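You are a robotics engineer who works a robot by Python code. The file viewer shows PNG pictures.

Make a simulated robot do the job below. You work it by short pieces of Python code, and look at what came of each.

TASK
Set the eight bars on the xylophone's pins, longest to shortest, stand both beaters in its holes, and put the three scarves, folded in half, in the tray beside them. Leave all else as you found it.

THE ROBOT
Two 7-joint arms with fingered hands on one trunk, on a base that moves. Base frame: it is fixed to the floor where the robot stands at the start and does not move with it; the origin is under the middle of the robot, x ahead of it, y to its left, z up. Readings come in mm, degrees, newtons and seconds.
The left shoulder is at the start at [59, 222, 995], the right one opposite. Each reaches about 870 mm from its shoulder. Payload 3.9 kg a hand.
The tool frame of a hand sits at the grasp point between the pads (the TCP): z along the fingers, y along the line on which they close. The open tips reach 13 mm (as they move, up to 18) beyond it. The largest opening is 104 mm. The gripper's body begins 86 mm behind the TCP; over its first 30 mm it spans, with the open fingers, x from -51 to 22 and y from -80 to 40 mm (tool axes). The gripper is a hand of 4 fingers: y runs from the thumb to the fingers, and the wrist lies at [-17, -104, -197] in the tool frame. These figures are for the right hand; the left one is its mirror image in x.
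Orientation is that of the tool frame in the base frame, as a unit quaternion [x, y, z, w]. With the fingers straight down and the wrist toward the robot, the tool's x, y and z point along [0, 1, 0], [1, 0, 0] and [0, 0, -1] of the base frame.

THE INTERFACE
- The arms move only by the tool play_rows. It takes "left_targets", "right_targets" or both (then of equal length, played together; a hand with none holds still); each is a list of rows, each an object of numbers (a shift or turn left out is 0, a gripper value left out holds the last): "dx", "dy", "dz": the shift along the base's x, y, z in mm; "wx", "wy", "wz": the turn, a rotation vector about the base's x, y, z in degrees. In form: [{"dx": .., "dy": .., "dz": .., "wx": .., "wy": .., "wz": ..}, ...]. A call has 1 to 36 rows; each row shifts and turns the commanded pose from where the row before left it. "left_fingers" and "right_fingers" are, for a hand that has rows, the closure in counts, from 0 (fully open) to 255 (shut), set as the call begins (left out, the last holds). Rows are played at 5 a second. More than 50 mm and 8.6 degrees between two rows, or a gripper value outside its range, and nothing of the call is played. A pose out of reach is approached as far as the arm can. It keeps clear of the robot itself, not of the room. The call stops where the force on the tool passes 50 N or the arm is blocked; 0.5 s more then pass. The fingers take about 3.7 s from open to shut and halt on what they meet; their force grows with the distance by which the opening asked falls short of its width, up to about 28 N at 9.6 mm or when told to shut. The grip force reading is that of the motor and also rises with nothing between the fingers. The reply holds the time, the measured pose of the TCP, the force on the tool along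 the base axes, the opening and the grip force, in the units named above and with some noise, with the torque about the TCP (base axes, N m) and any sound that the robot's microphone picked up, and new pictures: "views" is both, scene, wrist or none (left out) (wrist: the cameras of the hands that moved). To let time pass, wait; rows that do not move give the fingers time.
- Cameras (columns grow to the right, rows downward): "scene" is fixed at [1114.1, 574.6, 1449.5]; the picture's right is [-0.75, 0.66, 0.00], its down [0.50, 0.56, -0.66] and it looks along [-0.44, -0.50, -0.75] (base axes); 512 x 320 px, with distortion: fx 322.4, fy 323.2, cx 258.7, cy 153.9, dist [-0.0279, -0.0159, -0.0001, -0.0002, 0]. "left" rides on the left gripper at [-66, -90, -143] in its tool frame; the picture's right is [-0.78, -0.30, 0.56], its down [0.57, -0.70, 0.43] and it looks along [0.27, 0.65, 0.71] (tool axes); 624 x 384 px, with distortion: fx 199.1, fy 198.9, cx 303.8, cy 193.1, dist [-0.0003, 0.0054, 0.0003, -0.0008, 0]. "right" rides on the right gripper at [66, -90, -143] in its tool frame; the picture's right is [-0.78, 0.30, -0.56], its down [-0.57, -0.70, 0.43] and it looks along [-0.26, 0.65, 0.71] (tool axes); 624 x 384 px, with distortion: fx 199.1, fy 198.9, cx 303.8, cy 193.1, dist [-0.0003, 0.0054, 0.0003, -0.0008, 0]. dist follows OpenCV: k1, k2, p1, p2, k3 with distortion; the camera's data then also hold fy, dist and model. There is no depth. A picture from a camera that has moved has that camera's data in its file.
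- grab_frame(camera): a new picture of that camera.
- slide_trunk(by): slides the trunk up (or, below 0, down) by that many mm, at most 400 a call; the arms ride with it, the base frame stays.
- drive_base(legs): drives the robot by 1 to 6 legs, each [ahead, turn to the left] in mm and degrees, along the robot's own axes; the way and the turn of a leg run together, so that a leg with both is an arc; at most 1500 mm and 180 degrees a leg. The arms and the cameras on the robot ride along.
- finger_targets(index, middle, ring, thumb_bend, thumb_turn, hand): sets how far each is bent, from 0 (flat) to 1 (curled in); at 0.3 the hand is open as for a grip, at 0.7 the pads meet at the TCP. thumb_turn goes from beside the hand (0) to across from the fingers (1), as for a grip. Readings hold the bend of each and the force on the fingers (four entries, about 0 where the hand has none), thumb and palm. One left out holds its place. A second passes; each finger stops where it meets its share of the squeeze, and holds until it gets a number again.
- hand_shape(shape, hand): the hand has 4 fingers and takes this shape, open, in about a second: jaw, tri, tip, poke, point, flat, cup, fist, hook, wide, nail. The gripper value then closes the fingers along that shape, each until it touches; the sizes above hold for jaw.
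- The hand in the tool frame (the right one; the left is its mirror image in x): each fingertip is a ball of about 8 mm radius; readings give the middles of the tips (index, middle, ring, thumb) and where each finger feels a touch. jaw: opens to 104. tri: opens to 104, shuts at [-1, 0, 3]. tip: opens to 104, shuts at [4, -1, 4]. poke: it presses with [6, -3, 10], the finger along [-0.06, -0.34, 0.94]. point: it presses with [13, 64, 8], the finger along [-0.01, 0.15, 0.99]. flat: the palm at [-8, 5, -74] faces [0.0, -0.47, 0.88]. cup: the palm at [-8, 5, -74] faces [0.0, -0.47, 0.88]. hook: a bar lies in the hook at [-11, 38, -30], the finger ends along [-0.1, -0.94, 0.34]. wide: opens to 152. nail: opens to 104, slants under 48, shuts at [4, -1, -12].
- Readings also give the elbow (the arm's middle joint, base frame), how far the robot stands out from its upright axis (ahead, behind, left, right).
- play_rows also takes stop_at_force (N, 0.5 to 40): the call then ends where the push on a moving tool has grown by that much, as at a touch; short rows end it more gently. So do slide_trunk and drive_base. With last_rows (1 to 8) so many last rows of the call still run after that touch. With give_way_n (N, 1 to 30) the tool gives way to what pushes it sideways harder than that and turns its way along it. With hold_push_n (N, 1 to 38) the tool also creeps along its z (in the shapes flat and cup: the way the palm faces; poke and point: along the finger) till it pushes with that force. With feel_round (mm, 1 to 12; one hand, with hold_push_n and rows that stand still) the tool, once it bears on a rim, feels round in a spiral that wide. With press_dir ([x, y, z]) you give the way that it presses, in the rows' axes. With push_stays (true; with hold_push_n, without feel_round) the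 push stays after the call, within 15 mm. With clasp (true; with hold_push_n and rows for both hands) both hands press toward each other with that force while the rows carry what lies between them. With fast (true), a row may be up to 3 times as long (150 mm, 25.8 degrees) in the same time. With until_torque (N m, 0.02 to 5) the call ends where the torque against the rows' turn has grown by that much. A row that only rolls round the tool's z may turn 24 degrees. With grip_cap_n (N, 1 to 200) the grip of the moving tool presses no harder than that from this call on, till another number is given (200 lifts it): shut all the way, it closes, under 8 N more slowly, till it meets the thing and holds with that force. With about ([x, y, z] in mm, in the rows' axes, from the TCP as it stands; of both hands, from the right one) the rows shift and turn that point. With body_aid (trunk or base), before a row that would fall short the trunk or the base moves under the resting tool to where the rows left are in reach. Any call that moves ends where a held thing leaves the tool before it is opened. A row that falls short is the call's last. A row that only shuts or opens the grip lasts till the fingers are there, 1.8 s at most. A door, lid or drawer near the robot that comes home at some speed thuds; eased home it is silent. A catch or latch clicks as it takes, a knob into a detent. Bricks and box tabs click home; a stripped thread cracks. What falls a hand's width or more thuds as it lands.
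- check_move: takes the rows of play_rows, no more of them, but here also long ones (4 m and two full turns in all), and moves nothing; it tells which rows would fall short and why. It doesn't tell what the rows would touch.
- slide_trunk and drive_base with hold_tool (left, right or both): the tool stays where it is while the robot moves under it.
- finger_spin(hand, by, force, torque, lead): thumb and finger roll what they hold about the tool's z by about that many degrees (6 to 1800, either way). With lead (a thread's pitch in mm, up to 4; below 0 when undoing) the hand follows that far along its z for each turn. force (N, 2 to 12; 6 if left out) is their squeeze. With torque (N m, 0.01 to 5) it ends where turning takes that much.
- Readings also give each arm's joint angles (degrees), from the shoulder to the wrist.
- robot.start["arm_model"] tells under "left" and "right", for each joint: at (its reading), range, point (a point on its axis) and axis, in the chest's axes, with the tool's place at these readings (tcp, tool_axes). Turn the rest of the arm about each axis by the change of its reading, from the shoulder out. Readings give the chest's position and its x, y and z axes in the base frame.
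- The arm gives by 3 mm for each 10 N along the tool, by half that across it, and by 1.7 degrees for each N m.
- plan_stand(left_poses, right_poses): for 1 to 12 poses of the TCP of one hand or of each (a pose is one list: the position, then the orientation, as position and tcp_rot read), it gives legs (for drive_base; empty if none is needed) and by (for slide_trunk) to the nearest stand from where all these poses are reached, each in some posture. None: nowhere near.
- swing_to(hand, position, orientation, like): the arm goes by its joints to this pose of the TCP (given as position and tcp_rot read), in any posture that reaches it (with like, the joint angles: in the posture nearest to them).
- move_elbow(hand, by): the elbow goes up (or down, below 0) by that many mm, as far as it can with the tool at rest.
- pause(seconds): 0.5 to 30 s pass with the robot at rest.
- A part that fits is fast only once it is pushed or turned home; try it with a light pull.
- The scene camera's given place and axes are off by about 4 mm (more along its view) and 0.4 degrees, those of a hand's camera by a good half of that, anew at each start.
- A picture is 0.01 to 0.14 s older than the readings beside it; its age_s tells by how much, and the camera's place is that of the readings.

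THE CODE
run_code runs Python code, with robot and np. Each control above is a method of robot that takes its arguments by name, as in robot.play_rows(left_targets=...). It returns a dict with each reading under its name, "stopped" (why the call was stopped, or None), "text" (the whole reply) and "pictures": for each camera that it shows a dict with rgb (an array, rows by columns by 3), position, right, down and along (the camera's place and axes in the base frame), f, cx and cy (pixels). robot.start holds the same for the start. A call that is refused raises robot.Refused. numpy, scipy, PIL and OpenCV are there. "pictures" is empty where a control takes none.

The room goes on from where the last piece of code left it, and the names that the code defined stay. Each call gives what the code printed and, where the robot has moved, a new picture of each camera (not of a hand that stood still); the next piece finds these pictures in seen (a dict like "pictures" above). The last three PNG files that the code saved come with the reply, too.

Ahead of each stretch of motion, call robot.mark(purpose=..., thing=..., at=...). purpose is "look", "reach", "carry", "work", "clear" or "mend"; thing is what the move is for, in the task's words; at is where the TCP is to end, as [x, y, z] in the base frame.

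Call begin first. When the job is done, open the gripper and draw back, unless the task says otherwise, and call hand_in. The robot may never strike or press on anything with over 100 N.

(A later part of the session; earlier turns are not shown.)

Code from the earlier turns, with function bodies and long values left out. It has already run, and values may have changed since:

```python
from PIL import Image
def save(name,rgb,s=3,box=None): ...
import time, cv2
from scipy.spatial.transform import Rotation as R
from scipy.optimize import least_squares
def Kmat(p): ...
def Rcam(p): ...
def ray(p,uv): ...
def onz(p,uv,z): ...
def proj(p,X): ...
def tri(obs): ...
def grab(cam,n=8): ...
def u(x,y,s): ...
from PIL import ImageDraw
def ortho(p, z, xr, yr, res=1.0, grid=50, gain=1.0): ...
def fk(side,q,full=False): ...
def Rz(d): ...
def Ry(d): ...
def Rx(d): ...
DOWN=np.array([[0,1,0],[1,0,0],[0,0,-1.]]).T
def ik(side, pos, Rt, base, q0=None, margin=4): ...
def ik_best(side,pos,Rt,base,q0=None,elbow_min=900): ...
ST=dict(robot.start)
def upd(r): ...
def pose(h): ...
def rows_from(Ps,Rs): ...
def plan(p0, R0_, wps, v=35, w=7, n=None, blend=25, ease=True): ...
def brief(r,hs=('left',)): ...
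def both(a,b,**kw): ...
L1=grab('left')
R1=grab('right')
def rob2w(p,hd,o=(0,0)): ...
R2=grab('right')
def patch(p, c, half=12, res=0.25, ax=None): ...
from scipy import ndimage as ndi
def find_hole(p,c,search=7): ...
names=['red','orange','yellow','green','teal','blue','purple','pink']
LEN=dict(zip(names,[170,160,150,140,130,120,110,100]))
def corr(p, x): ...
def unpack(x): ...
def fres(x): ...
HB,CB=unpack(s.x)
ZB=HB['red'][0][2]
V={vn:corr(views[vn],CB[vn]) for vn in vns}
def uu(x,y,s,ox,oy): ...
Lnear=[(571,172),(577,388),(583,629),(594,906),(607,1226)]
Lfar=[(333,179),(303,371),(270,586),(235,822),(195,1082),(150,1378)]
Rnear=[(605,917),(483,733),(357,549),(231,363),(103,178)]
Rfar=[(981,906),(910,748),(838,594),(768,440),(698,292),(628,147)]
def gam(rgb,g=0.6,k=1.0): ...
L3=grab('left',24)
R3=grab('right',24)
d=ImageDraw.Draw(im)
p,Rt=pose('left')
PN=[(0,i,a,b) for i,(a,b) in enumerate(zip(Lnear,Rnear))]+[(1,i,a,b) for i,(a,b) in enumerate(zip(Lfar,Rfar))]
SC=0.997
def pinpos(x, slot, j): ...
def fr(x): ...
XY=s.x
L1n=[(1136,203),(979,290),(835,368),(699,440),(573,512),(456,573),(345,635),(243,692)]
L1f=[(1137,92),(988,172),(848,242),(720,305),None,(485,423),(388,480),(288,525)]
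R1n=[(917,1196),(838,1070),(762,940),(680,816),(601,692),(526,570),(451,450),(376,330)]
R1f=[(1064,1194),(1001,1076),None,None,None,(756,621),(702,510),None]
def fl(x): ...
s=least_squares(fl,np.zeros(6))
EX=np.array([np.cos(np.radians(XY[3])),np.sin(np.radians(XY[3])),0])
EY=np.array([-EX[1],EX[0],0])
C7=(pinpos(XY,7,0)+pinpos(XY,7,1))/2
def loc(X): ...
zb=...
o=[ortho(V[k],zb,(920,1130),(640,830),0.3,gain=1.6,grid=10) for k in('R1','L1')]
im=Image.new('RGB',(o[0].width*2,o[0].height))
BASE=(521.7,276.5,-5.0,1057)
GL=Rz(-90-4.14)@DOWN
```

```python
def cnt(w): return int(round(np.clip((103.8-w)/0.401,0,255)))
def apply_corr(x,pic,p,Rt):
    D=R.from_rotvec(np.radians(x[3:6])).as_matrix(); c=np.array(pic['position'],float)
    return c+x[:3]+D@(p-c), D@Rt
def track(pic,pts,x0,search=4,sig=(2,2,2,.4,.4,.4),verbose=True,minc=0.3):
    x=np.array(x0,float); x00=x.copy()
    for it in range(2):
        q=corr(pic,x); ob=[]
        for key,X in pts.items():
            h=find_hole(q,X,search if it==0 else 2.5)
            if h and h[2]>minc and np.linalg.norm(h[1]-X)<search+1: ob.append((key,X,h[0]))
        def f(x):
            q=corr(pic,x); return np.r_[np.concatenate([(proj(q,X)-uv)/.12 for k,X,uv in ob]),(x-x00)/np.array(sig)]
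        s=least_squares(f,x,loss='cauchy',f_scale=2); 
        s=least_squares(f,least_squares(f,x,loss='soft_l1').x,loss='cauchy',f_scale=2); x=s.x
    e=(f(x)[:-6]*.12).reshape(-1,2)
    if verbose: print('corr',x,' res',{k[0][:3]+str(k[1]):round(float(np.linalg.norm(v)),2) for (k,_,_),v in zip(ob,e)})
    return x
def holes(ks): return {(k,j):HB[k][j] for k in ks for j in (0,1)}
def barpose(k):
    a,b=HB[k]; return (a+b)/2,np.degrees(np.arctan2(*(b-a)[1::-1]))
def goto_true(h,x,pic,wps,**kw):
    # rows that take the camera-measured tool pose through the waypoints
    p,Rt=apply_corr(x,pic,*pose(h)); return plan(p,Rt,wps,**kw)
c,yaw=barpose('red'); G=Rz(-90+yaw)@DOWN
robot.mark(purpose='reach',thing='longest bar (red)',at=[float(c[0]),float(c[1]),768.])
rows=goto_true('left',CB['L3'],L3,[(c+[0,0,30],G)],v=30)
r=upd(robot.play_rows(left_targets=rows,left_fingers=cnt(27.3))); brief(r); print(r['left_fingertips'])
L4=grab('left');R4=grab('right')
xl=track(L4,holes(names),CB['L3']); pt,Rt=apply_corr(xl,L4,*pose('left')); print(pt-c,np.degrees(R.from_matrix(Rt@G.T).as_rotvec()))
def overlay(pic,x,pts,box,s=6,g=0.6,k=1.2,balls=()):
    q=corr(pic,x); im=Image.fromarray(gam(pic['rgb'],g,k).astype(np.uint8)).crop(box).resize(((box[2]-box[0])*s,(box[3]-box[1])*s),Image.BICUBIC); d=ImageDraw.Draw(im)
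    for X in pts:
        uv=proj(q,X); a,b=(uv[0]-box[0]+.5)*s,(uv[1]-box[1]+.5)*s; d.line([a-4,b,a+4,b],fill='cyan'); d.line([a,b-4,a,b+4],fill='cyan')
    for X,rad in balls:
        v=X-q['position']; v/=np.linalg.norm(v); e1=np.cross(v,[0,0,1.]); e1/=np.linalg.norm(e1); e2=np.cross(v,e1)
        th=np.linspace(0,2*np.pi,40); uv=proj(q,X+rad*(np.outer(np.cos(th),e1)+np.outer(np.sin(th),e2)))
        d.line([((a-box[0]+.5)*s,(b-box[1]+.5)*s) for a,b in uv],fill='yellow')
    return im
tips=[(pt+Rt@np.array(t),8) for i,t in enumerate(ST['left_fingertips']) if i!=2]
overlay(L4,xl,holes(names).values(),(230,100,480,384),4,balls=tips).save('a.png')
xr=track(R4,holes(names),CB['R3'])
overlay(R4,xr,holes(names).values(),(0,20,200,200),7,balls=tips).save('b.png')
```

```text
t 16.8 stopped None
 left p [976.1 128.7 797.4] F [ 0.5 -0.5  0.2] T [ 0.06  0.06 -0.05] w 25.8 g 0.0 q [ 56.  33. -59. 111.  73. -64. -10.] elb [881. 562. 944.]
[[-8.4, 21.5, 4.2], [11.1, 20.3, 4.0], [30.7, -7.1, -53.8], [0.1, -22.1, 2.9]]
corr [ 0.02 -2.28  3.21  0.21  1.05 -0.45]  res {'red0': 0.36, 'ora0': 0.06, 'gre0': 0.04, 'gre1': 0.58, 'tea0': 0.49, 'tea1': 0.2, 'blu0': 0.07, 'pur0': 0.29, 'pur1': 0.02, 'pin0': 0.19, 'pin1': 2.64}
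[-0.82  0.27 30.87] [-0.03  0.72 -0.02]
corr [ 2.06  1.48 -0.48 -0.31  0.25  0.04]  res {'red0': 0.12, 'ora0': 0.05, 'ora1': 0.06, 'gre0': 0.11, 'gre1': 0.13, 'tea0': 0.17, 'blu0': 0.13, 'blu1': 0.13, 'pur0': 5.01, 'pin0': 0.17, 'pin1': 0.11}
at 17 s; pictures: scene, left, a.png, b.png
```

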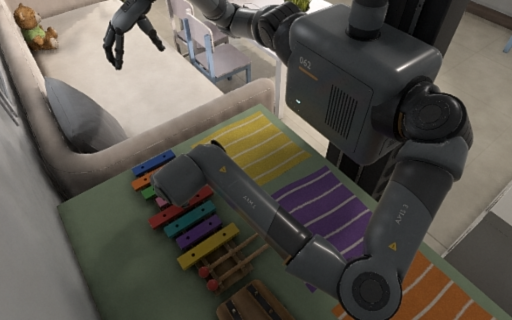

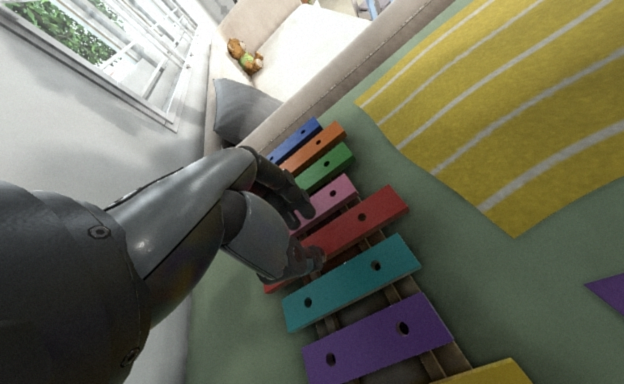

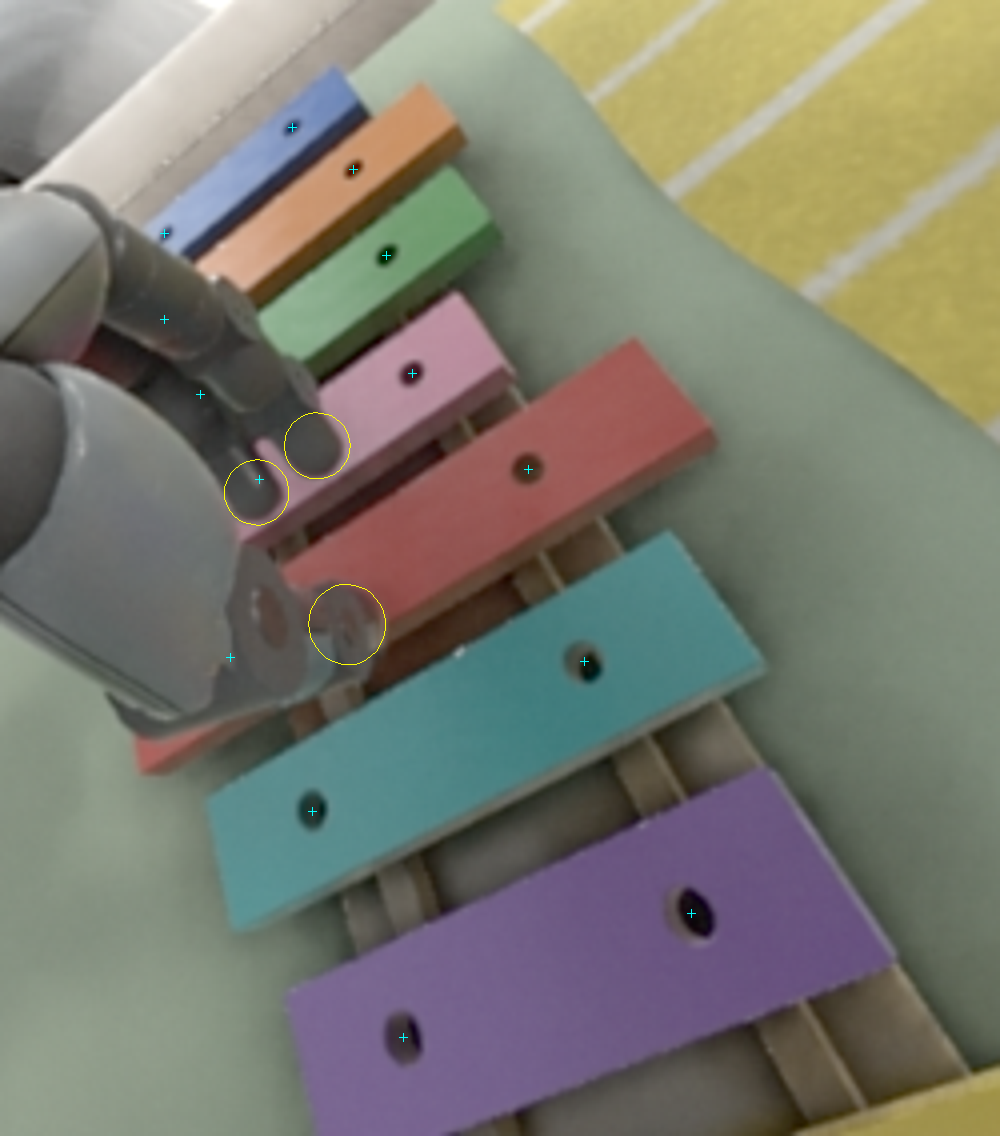

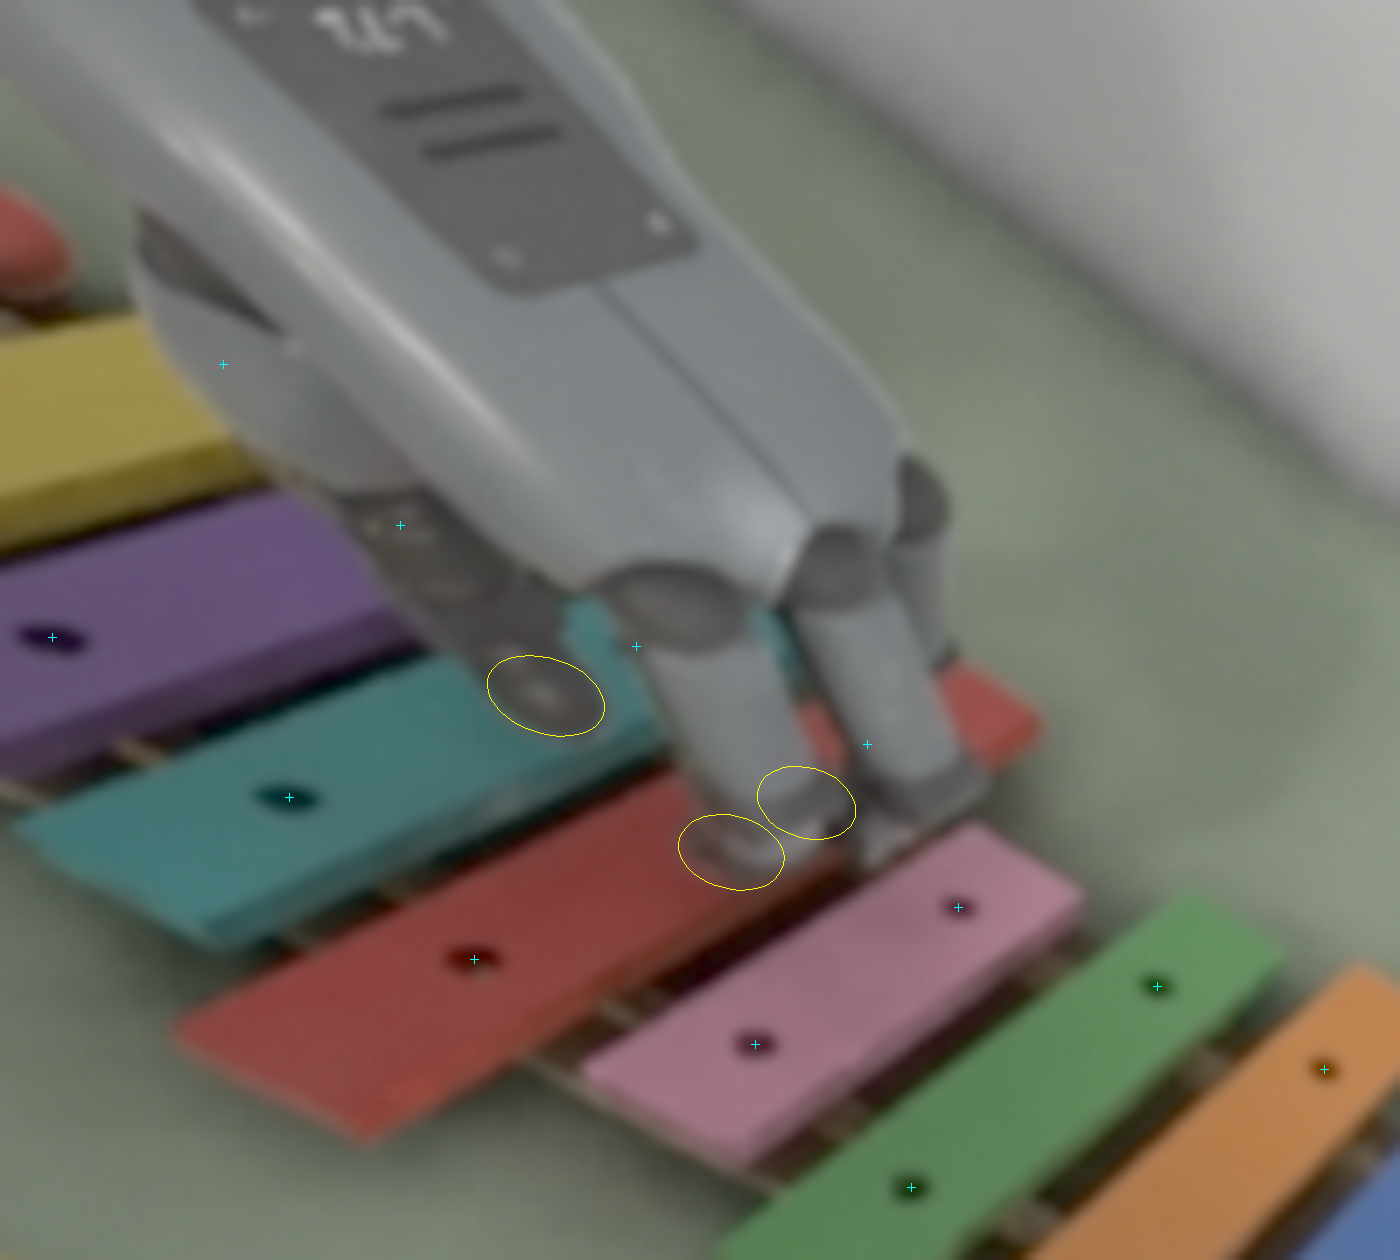

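```python
import colorsys
def samp(rgb,uv):
    uv=np.asarray(uv,np.float32); sh=uv.shape[:-1]; a=uv.reshape(-1,2)
    out=np.stack([ndi.map_coordinates(rgb[...,c],[a[:,1],a[:,0]],order=3,mode='nearest',prefilter=False) for c in range(3)],-1)
    return out.reshape(*sh,3)
HUE=dict(red=0,orange=22,yellow=49,green=118,teal=183,blue=220,purple=267,pink=330)
def is_col(c,k):
    hsv=cv2.cvtColor((np.clip(c,0,255)/255).astype(np.float32).reshape(-1,1,3),cv2.COLOR_RGB2HSV).reshape(-1,3)
    dh=np.abs((hsv[:,0]-HUE[k]+180)%360-180)
    return (dh<(22 if k not in('red','orange') else 12))&(hsv[:,1]>(0.25 if k=='pink' else 0.33))&(hsv[:,2]>0.08)
def bar_model(k,step=4):
    L=LEN[k]*SC/2;W=15*SC;P=[];N=[]
    for s in np.arange(-L+3,L-2.9,step):
        for g in(-1,1): P.append([s,g*W,0]);N.append([0,g,0])
    for t in np.arange(-W+3,W-2.9,2):
        for g in(-1,1): P.append([g*L,t,0]);N.append([g,0,0])
    for g in(-1,1):
        for a in np.arange(0,360,30):
            n=np.array([np.cos(np.radians(a)),np.sin(np.radians(a)),0]); P.append(np.array([g*.55*L,0,0])+RH*n);N.append(-n)
    return np.array(P),np.array(N,float)
RH=4.0
def edges(pic,k,c,Rb,search=2.0):
    P,N=bar_model(k); X=c+P@Rb.T; uv=proj(pic,X); T=np.cross([0,0,1.],N)@Rb.T
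    t=proj(pic,X+0.5*T)-uv; t/=np.linalg.norm(t,axis=1)[:,None]; n=np.c_[-t[:,1],t[:,0]]
    n*=np.sign(((proj(pic,X+0.5*N@Rb.T)-uv)*n).sum(1))[:,None]
    h,w=pic['rgb'].shape[:2]; ok=(uv[:,0]>5)&(uv[:,0]<w-6)&(uv[:,1]>5)&(uv[:,1]<h-6)&((X-pic['position'])@pic['along']>20)
    ds=np.arange(-search-1,search+1.01,0.25); rgb=np.asarray(pic['rgb'],float)
    pr=sum(samp(rgb,uv[:,None]+ds[None,:,None]*n[:,None]+o*t[:,None]) for o in(-.7,0,.7))/3
    g=np.linalg.norm(pr[:,2:]-pr[:,:-2],axis=2); dd=ds[1:-1]
    gw=g*np.exp(-.5*(dd/(search*0.9))**2); gw[:,np.abs(dd)>search]=0
    pk=(g[:,1:-1]>=g[:,2:])&(g[:,1:-1]>=g[:,:-2]); gw[:,1:-1]*=pk; gw[:,0]=gw[:,-1]=0
    i=np.clip(gw.argmax(1),1,len(dd)-2); a=np.arange(len(i)); g0,g1,g2=g[a,i-1],g[a,i],g[a,i+1]
    d=dd[i]+0.25*np.clip(0.5*(g0-g2)/(g0-2*g1+g2-1e-9),-1,1)
    m=uv+d[:,None]*n; inner=samp(rgb,m-2.0*n); outer=samp(rgb,m+2.0*n)
    ok&=is_col(inner,k)&(gw.max(1)>1.5)
    sat=(outer.max(1)-outer.min(1))/(outer.max(1)+1)
    return P[ok],m[ok],n[ok]
BAR={k:(barpose(k)[0],Rz(barpose(k)[1])) for k in names}
def track_e(pic,ks,x0,sig=(3,3,3,.6,.6,.6),searches=(3,1.5,1.2),verbose=True,bars=None):
    bars=bars or BAR; x=np.array(x0,float); x00=x.copy()
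    for sr in searches:
        q=corr(pic,x); E=[(bars[k],)+edges(q,k,*bars[k],sr) for k in ks]
        X=np.concatenate([b[0]+P@b[1].T for b,P,m,n in E]); M=np.concatenate([e[2] for e in E]); Nn=np.concatenate([e[3] for e in E])
        f=lambda x: np.r_[((proj(corr(pic,x),X)-M)*Nn).sum(1)/.25,(x-x00)/np.array(sig)]
        s=least_squares(f,x,loss='cauchy',f_scale=sr); x=s.x
    e=f(x)[:-6]*.25
    if verbose: print('corr',x,'n',len(e),'mad %.2f'%np.median(np.abs(e)))
    return x
def fit_bar(pics,k,c,Rb,free=(1,1,1,1,1,1),sig=(5,5,5,4,4,4),searches=(4,2,1.2),verbose=True):
    c=np.array(c,float); sig=np.where(np.array(free)>0,sig,1e-3); x=np.zeros(6)
    def ps(x): return c+x[:3],R.from_rotvec(np.radians(x[3:])).as_matrix()@Rb
    for sr in searches:
        E=[(q,)+edges(q,k,*ps(x),sr) for q in pics]
        def f(x):
            cc,RR=ps(x); return np.r_[np.concatenate([((proj(q,cc+P@RR.T)-m)*n).sum(1)/.25 for q,P,m,n in E if len(P)]),x/sig]
        s=least_squares(f,x,loss='cauchy',f_scale=sr,x_scale=sig); x=s.x
    e=f(x)[:-6]*.25
    if verbose: print(k,'shift',x,'n',[len(a[1]) for a in E],'mad %.2f'%np.median(np.abs(e)),'sd',np.sqrt(np.diag(np.linalg.inv(s.jac.T@s.jac))))
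    return ps(x)
def draw_bar(im,q,k,c,Rb,box,s,col='white'):
    d=ImageDraw.Draw(im); P,N=bar_model(k)
    for a,b in proj(q,c+P@Rb.T):
        a,b=(a-box[0]+.5)*s,(b-box[1]+.5)*s; d.ellipse([a-1,b-1,a+1,b+1],fill=col)
    return im
for nm,pic,x0 in (('L3',L3,CB['L3']),('R3',R3,CB['R3']),('L4',L4,xl),('R4',R4,xr)):
    print(nm); x=track_e(pic,names,x0)
    if nm=='L4': xl=x
    if nm=='R4': xr=x
pt,Rt=apply_corr(xl,L4,*pose('left')); print(pt-c,np.degrees(R.from_matrix(Rt@G.T).as_rotvec()))
box=(230,100,480,384); im=overlay(L4,xl,[],box,5)
for k in names: draw_bar(im,corr(L4,xl),k,*BAR[k],box,5)
im.save('a.png')
for k in ('red','teal','purple'): fit_bar([corr(L4,xl)],k,*BAR[k])
```

```text
L3
corr [-0.99 -0.98  0.44 -0.1   0.38 -0.63] n 900 mad 0.14
R3
corr [ 4.7  -2.01 -3.44  0.2   0.32  0.26] n 782 mad 0.16
L4
corr [-2.55 -1.51  2.61  0.04  0.29 -0.44] n 511 mad 0.24
R4
corr [ 6.2  -2.36 -2.88  0.23  0.53  0.31] n 610 mad 0.18
[-1.47  0.62 31.33] [-0.2  -0.04 -0.01]
red shift [ 0.02 -1.11 -1.77  2.37 -0.65  0.07] n [81] mad 0.07 sd [0.08 0.18 0.33 0.4  0.28 0.16]
teal shift [-0.35  0.    0.9   6.86 -0.23 -0.35] n [111] mad 0.09 sd [0.06 0.11 0.39 0.45 0.33 0.13]
purple shift [-1.01  0.15  3.04 15.19 -0.29 -0.12] n [78] mad 0.14 sd [0.13 0.03 0.54 0.81 0.4  0.1 ]
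at 17 s; pictures: a.png
```

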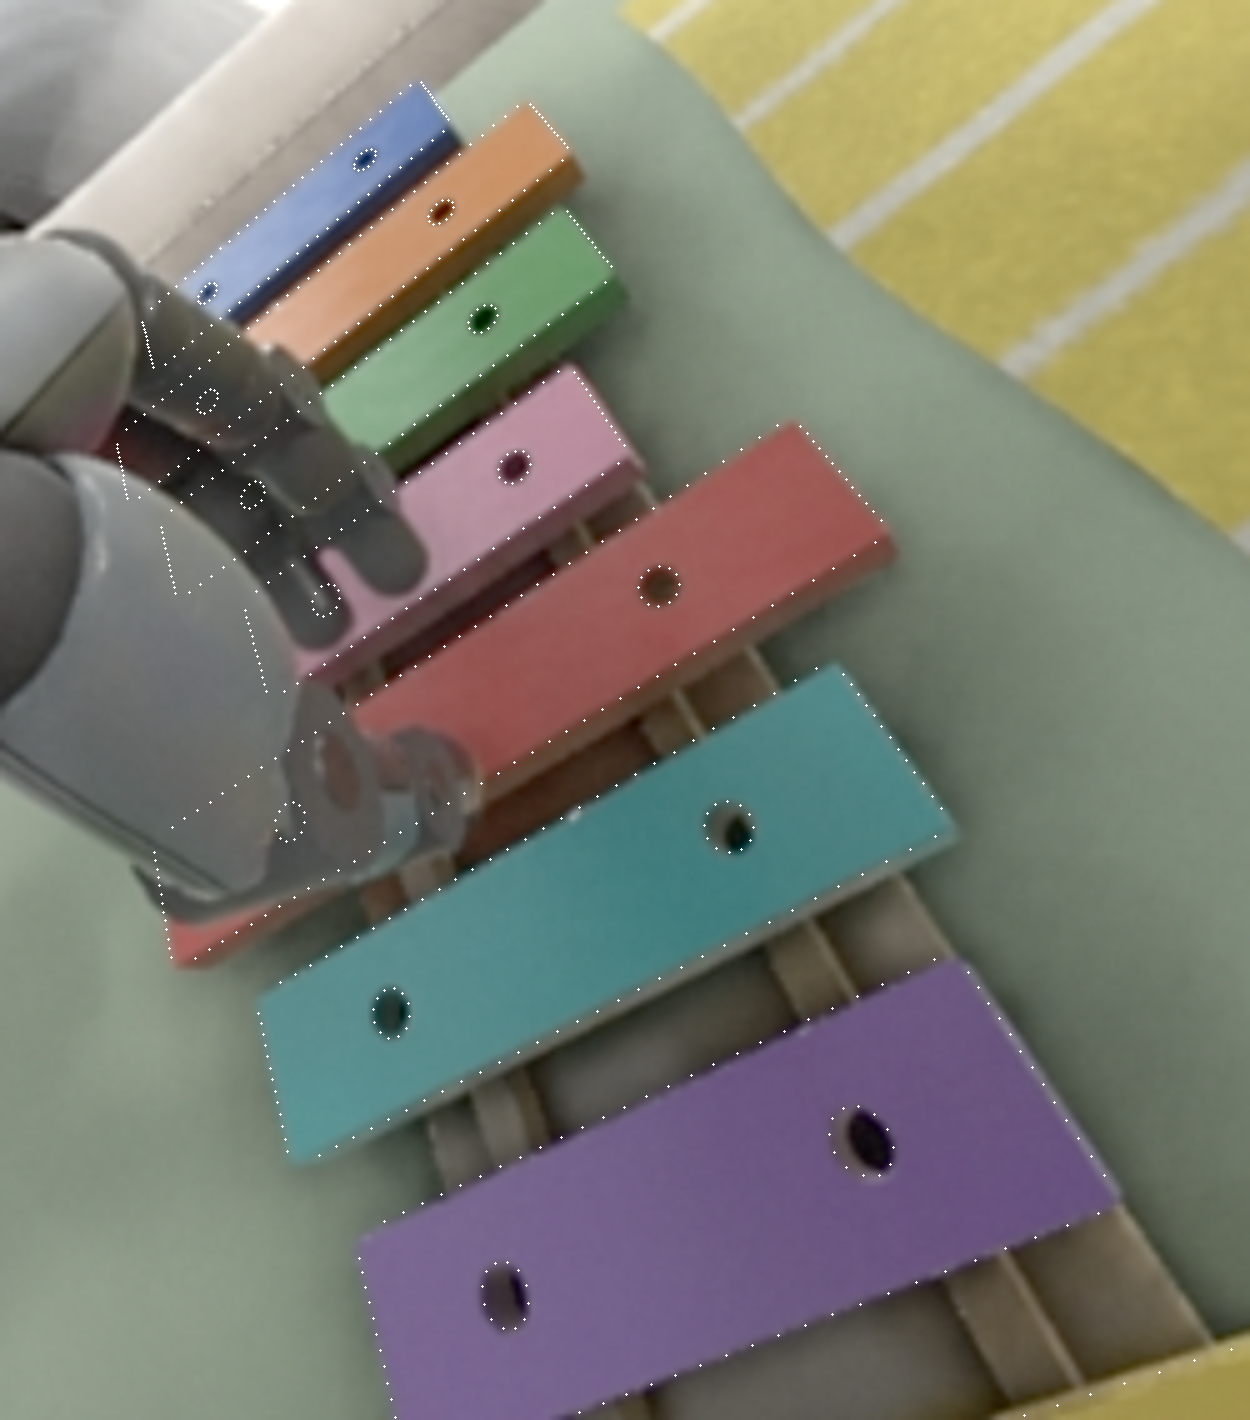

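```python
DIM=dict(W=14.95,dL=0.,RH=4.0)
HS={k:np.linalg.norm(HB[k][0]-HB[k][1])/2 for k in names}
a_,b_=np.polyfit([LEN[k] for k in names],[HS[k] for k in names],1); print('half spacing',a_,b_)
HS={k:a_*LEN[k]+b_ for k in names}
def bar_model(k,step=4):
    L=LEN[k]*SC/2+DIM['dL'];W=DIM['W'];P=[];N=[]
    for s in np.arange(-L+3,L-2.9,step):
        for g in(-1,1): P.append([s,g*W,0]);N.append([0,g,0])
    for t in np.arange(-W+3,W-2.9,2):
        for g in(-1,1): P.append([g*L,t,0]);N.append([g,0,0])
    for g in(-1,1):
        for a in np.arange(0,360,30):
            n=np.array([np.cos(np.radians(a)),np.sin(np.radians(a)),0]); P.append(np.array([g*HS[k],0,0])+DIM['RH']*n);N.append(-n)
    return np.array(P),np.array(N,float)
for it in range(2):
  xs={}
  for nm,pic,x0 in (('L4',L4,xl),('L3',L3,CB['L3']),('R2',R2,CB['R2']),('R3',R3,CB['R3'])):
    x=track_e(pic,names,x0,verbose=False); xs[nm]=x; q=corr(pic,x); out=[]
    for k in names:
        P,m,n=edges(q,k,*BAR[k],1.5)
        if len(P)<20: continue
        Xm=(onz(q,m,ZB)-BAR[k][0])@BAR[k][1]; L=LEN[k]*SC/2+DIM['dL']
        md=lambda a: np.median(a) if len(a)>2 else np.nan
        sl=np.isclose(P[:,1],DIM['W']);sr=np.isclose(P[:,1],-DIM['W']);e0=np.isclose(P[:,0],-L);e1=np.isclose(P[:,0],L);hh=~(sl|sr|e0|e1)
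        out.append([md(Xm[sl,1]),-md(Xm[sr,1]),-md(Xm[e0,0])-LEN[k]*SC/2,md(Xm[e1,0])-LEN[k]*SC/2,md(np.hypot(np.abs(Xm[hh,0])-HS[k],Xm[hh,1]))])
    out=np.array(out); print(nm,x,np.nanmedian(out,0))
    if nm=='L4': print(out.T); o4=np.nanmedian(out,0)
  DIM.update(W=(o4[0]+o4[1])/2,RH=o4[4]); print(DIM)
```

```text
half spacing 0.27409977521829465 0.007188780896955048
L4 [-2.75 -1.51  2.57  0.03  0.25 -0.43] [14.68 14.58  0.12 -0.1   3.73]
[[14.4  14.78 14.68 14.29 14.81 14.92 14.59]
 [14.51 15.17 14.58 14.62 14.55 14.26 14.68]
 [-0.3  -0.06  0.12  0.4  -0.16  0.81  0.87]
 [-0.48   nan   nan -0.1    nan  0.07   nan]
 [ 3.84  3.54  3.68  3.93  3.51  4.07  3.73]]
L3 [-1.04 -0.92  0.36 -0.11  0.38 -0.62] [14.88 14.9  -0.12 -0.26  3.49]
R2 [ 1.93  1.04 -1.02 -0.14  0.3   0.06] [15.11 15.09 -0.06 -0.05  3.26]
R3 [ 5.   -2.18 -3.5   0.22  0.35  0.27] [14.88 14.79  0.74 -0.03  3.49]
{'W': np.float64(14.630993954879857), 'dL': 0.0, 'RH': np.float64(3.7346395544765594)}
L4 [-2.06 -1.47  2.14 -0.05  0.36 -0.49] [14.64 14.67 -0.05 -0.28  3.68]
[[14.33 14.76 14.67 14.13 14.8  14.64 14.58]
 [14.53 15.21 14.61 14.71 14.67 14.47 14.67]
 [-0.57 -0.17 -0.05  0.08 -0.23  0.49  0.68]
 [-0.68   nan   nan -0.28   nan -0.12   nan]
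 [ 3.86  3.57  3.64  3.93  3.56  3.86  3.68]]
L3 [-0.8  -0.77  0.67 -0.1   0.42 -0.61] [14.85 14.87 -0.05 -0.22  3.49]
R2 [ 0.92  0.45 -1.52 -0.07  0.15  0.07] [14.95 15.14 -0.05 -0.11  3.26]
R3 [ 2.32 -0.9  -2.56  0.01  0.13  0.16] [14.84 14.8   1.41 -0.08  3.47]
{'W': np.float64(14.6517079910954), 'dL': 0.0, 'RH': np.float64(3.679187882233946)}
at 17 s; pictures: none, as the robot has not moved
```

```python
DIM.update(W=14.7,RH=3.7)
xl=track_e(L4,names,xl); xr=track_e(R4,names,xr)
pt,Rt=apply_corr(xl,L4,*pose('left')); print(pt-c)
tgt=c+G@[0,0.5,0]+[0,0,7.0]
rows=goto_true('left',xl,L4,[(tgt+[0,0,4],G),(tgt,G)],v=7,blend=0)
r=upd(robot.play_rows(left_targets=rows,stop_at_force=4)); brief(r); print(r['text'])
L5=grab('left'); xl=track_e(L5,names,xl); pt,Rt=apply_corr(xl,L5,*pose('left')); print(G.T@(pt-c))
```

```text
corr [-2.05 -1.52  2.26 -0.02  0.37 -0.5 ] n 517 mad 0.16
corr [ 4.17 -1.9  -2.73  0.14  0.33  0.27] n 595 mad 0.15
[-1.24  0.4  31.  ]
t 18.5 stopped None
 left p [977.6 127.7 773.8] F [0.1 0.3 1.4] T [ 0.03  0.   -0.02] w 25.9 g 0.1 q [ 55.  32. -61. 109.  70. -63. -11.] elb [877. 560. 935.]
t: 18.5
left_position: [977.6, 127.7, 773.8]
left_tcp_rot: [0.999, -0.032, 0.006, -0.001]
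left_ft_force: [0.1, 0.3, 1.4]
left_torque: [0.03, 0.0, -0.02]
left_width: 25.9
left_grasp_force: 0.1
left_shape: tri
left_bend: [0.6, 0.6, 0.95, 0.6, 1.0]
left_finger forces: [0.0, 0.5, 0.1, 0.0, 0.3, 0.0]
left_fingertips: [[-8.4, 21.5, 4.2], [11.1, 20.3, 4.0], [30.7, -7.1, -53.8], [0.1, -22.1, 2.9]]
left_touch: [-, [11.1, 27.8, 8.7], -, [-0.2, -14.8, 7.5]]
left_joint angles: [55.0, 32.3, -60.6, 109.1, 70.4, -62.6, -10.6]
left_elbow: [877.2, 560.0, 935.2]
right_position: [865.1, -155.2, 1010.4]
right_tcp_rot: [0.736, 0.677, 0.001, -0.002]
right_ft_force: [-0.1, -0.1, -0.3]
right_torque: [0.02, -0.03, 0.01]
right_width: 103.7
right_grasp_force: 0.1
right_shape: jaw
right_bend: [0.3, 0.3, 0.3, 0.3, 0.98]
right_finger forces: [0.0, 0.1, 0.0, 0.0, 0.1, 0.0]
right_fingertips: [[12.0, 58.6, 3.2], [-11.0, 59.4, 4.8], [-35.6, 60.1, -0.3], [0.2, -60.0, 1.2]]
right_joint angles: [-14.6, 65.1, 52.9, 141.3, 82.6, -100.0, 27.9]
right_elbow: [515.9, -219.8, 959.0]
left joints allow a turn about the tool's z of: [170.0, -110.0]
trunk travel left (down, up): [-510.0, 430.0]
robot x, y, heading: [523.1, 278.4, -4.8]
stands out: [520.0, 240.0, 380.0, 570.0]
chest position: [521.5, 276.3, 1057.2]
chest axes: [[0.9962, -0.0873, 0.0], [0.0873, 0.9962, 0.0001], [0.0, -0.0001, 1.0]]
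corr [-2.27 -1.65  2.45  0.    0.29 -0.5 ] n 444 mad 0.18
[ 0.26  0.67 -7.62]
at 18 s; pictures: scene, left
```

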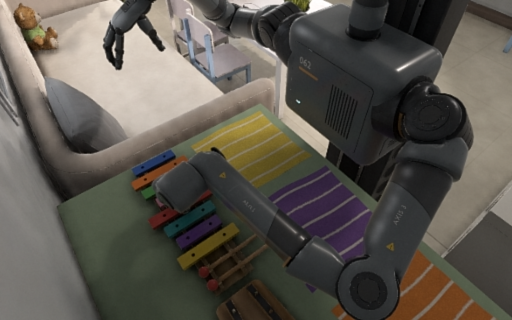

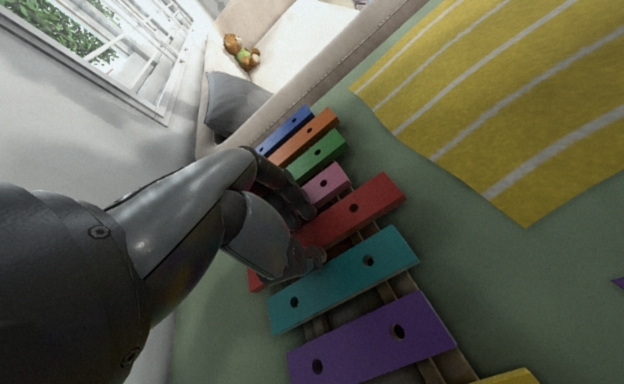

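```python
def fing(r,h='left'): print(' ff',r[h+'_finger forces'],'tips',r[h+'_fingertips'],'touch',r.get(h+'_touch'))
rows=[dict(dz=0.),dict(dz=-0.5),dict(dz=-2.),dict(dz=-2.5),dict(dz=-2.),dict(dz=-1.)]
r=upd(robot.play_rows(left_targets=rows,left_fingers=174,stop_at_force=6)); brief(r); fing(r)
L6=grab('left'); xl=track_e(L6,['red','purple','green','orange','blue'],xl); pt,Rt=apply_corr(xl,L6,*pose('left')); print(G.T@(pt-c))
box=(230,100,480,384); im=overlay(L6,xl,[],box,4)
for k in names: draw_bar(im,corr(L6,xl),k,*BAR[k],box,4)
im.save('a.png')
```

```text
t 20.9 stopped stopped in row 6 (left hand): the force on the tool changed by as much as was asked; the commanded pose now lies on the row's line, as far along as the tool got
 left p [977.5 127.9 769.2] F [0.5 0.2 1. ] T [ 0.    0.02 -0.03] w 34.0 g 0.0 q [ 54.  32. -61. 109.  70. -62. -11.] elb [876. 561. 933.]
 ff [0.0, 0.5, 0.0, 0.0, 0.0, 0.0] tips [[-8.7, 25.1, 4.5], [10.8, 25.4, 4.9], [30.7, -7.1, -53.8], [0.3, -25.7, 2.9]] touch [None, [10.6, 39.9, 3.4], None, None]
corr [-3.74 -1.62  2.73  0.06  0.01 -0.34] n 319 mad 0.16
[-0.38  0.17 -3.51]
at 21 s; pictures: scene, left, a.png
```

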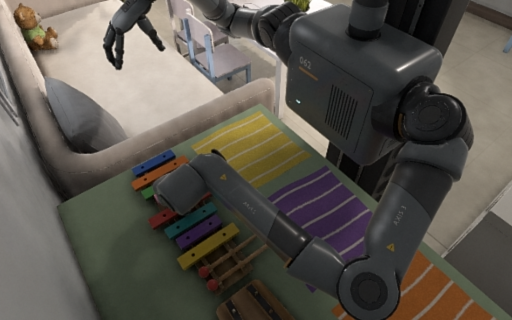

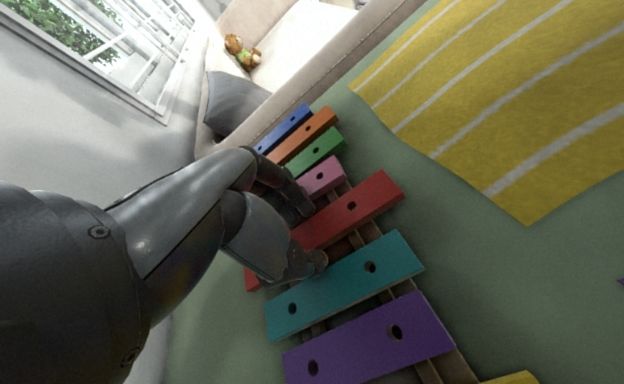

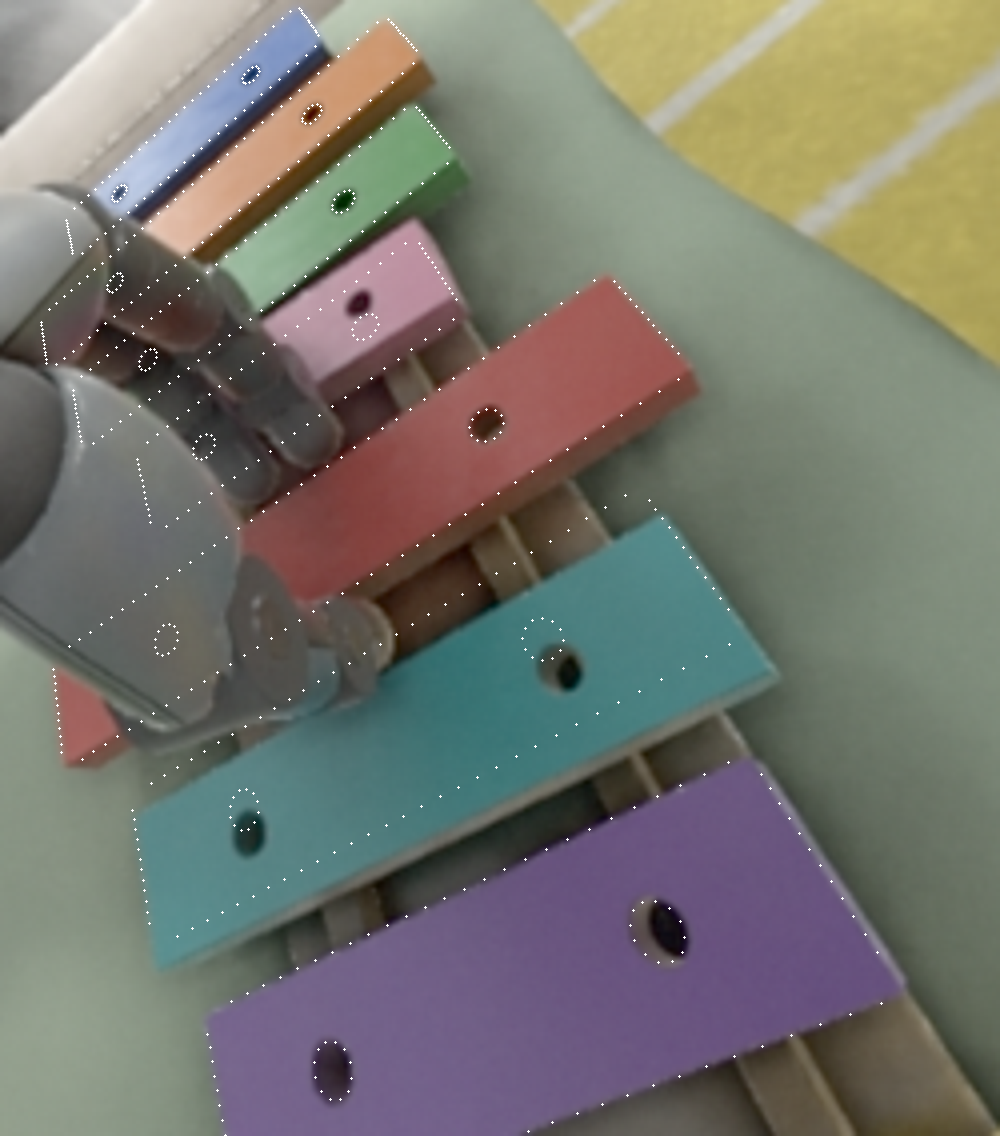

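```python
def rw(d=(0,0,0),w=(0,0,0)): return dict(dx=float(d[0]),dy=float(d[1]),dz=float(d[2]),wx=float(w[0]),wy=float(w[1]),wz=float(w[2]))
rows=[rw((0,0,-0.3),-1.25*EX),rw((0,0,-1.0),-1.25*EX),rw((0,0,-1.2)),rw((0,0,-0.9))]
r=upd(robot.play_rows(left_targets=rows,left_fingers=181,stop_at_force=6)); brief(r); fing(r)
L6=grab('left'); xl=track_e(L6,['red','purple','green','orange','blue'],xl); pt,Rt=apply_corr(xl,L6,*pose('left')); print(G.T@(pt-c))
print('tips rel bar',[(G.T@(pt+Rt@np.array(t)-c)).round(1) for t in r['left_fingertips']])
```

```text
t 22.2 stopped None
 left p [977.3 128.  766.1] F [0.7 0.4 2.4] T [-0.08  0.05 -0.05] w 30.3 g 0.0 q [ 53.  33. -60. 109.  70. -60. -12.] elb [871. 566. 927.]
 ff [0.1, 1.9, 0.1, 0.0, 0.0, 0.1] tips [[-8.7, 23.5, 3.7], [10.6, 22.0, 3.8], [30.7, -7.1, -53.8], [0.7, -23.7, 2.6]] touch [None, [10.8, 40.5, 2.9], None, None]
corr [-3.93 -1.99  3.    0.1  -0.03 -0.31] n 246 mad 0.12
[-0.63  0.32 -0.64]
tips rel bar [array([-9.3, 24. ,  2.2]), array([10. , 22.4,  2.1]), array([ 29.5,  -9.1, -54.4]), array([  0.1, -23.3,   2.9])]
at 22 s; pictures: scene, left
```

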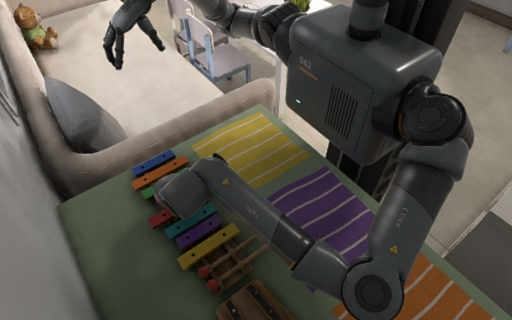

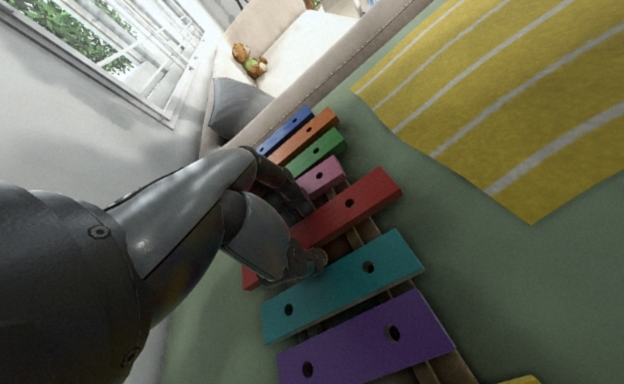

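```python
r=upd(robot.play_rows(left_targets=[rw(),rw(),rw()],left_fingers=255,grip_cap_n=10)); brief(r); fing(r)
L6=grab('left'); xl=track_e(L6,['purple','green','orange','blue'],xl); pt,Rt=apply_corr(xl,L6,*pose('left')); print(G.T@(pt-c))
print('tips rel bar',[(G.T@(pt+Rt@np.array(t)-c)).round(1) for t in r['left_fingertips']])
R6=grab('right'); 
cb,Rb=fit_bar([corr(L6,xl),corr(R6,xr)],'red',*BAR['red'])
overlay(R6,xr,[],(0,40,200,220),7,balls=[(pt+Rt@np.array(t),8) for i,t in enumerate(ST['left_fingertips']) if i!=2]).save('b.png')
overlay(L6,xl,[],(230,130,420,320),7).save('a.png')
```

```text
t 23.7 stopped None
 left p [977.2 128.  765.6] F [0.5 0.2 1.3] T [ 0.01  0.04 -0.02] w 23.7 g 9.9 q [ 53.  33. -60. 109.  70. -60. -12.] elb [871. 566. 927.]
 ff [4.8, 4.7, 0.1, 0.0, 9.5, 0.1] tips [[-9.0, 19.6, 2.9], [10.6, 19.7, 4.4], [29.2, -6.8, -60.8], [0.7, -20.3, 3.5]] touch [[-9.0, 15.0, 4.0], [10.8, 14.0, 3.6], None, [-0.1, -14.2, 3.8]]
corr [-3.31 -2.17  3.26  0.16  0.19 -0.33] n 214 mad 0.13
[-0.68  0.37 -0.06]
tips rel bar [array([-9.6, 20.1,  2.1]), array([10. , 20.2,  3.5]), array([ 28.1,  -8.9, -60.7]), array([  0. , -19.8,   4.2])]
red shift [-0.12 -1.77 -0.04  2.06  0.12  0.9 ] n [87, 65] mad 0.13 sd [0.05 0.06 0.06 0.22 0.07 0.07]
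at 24 s; pictures: scene, left, b.png, a.png
```

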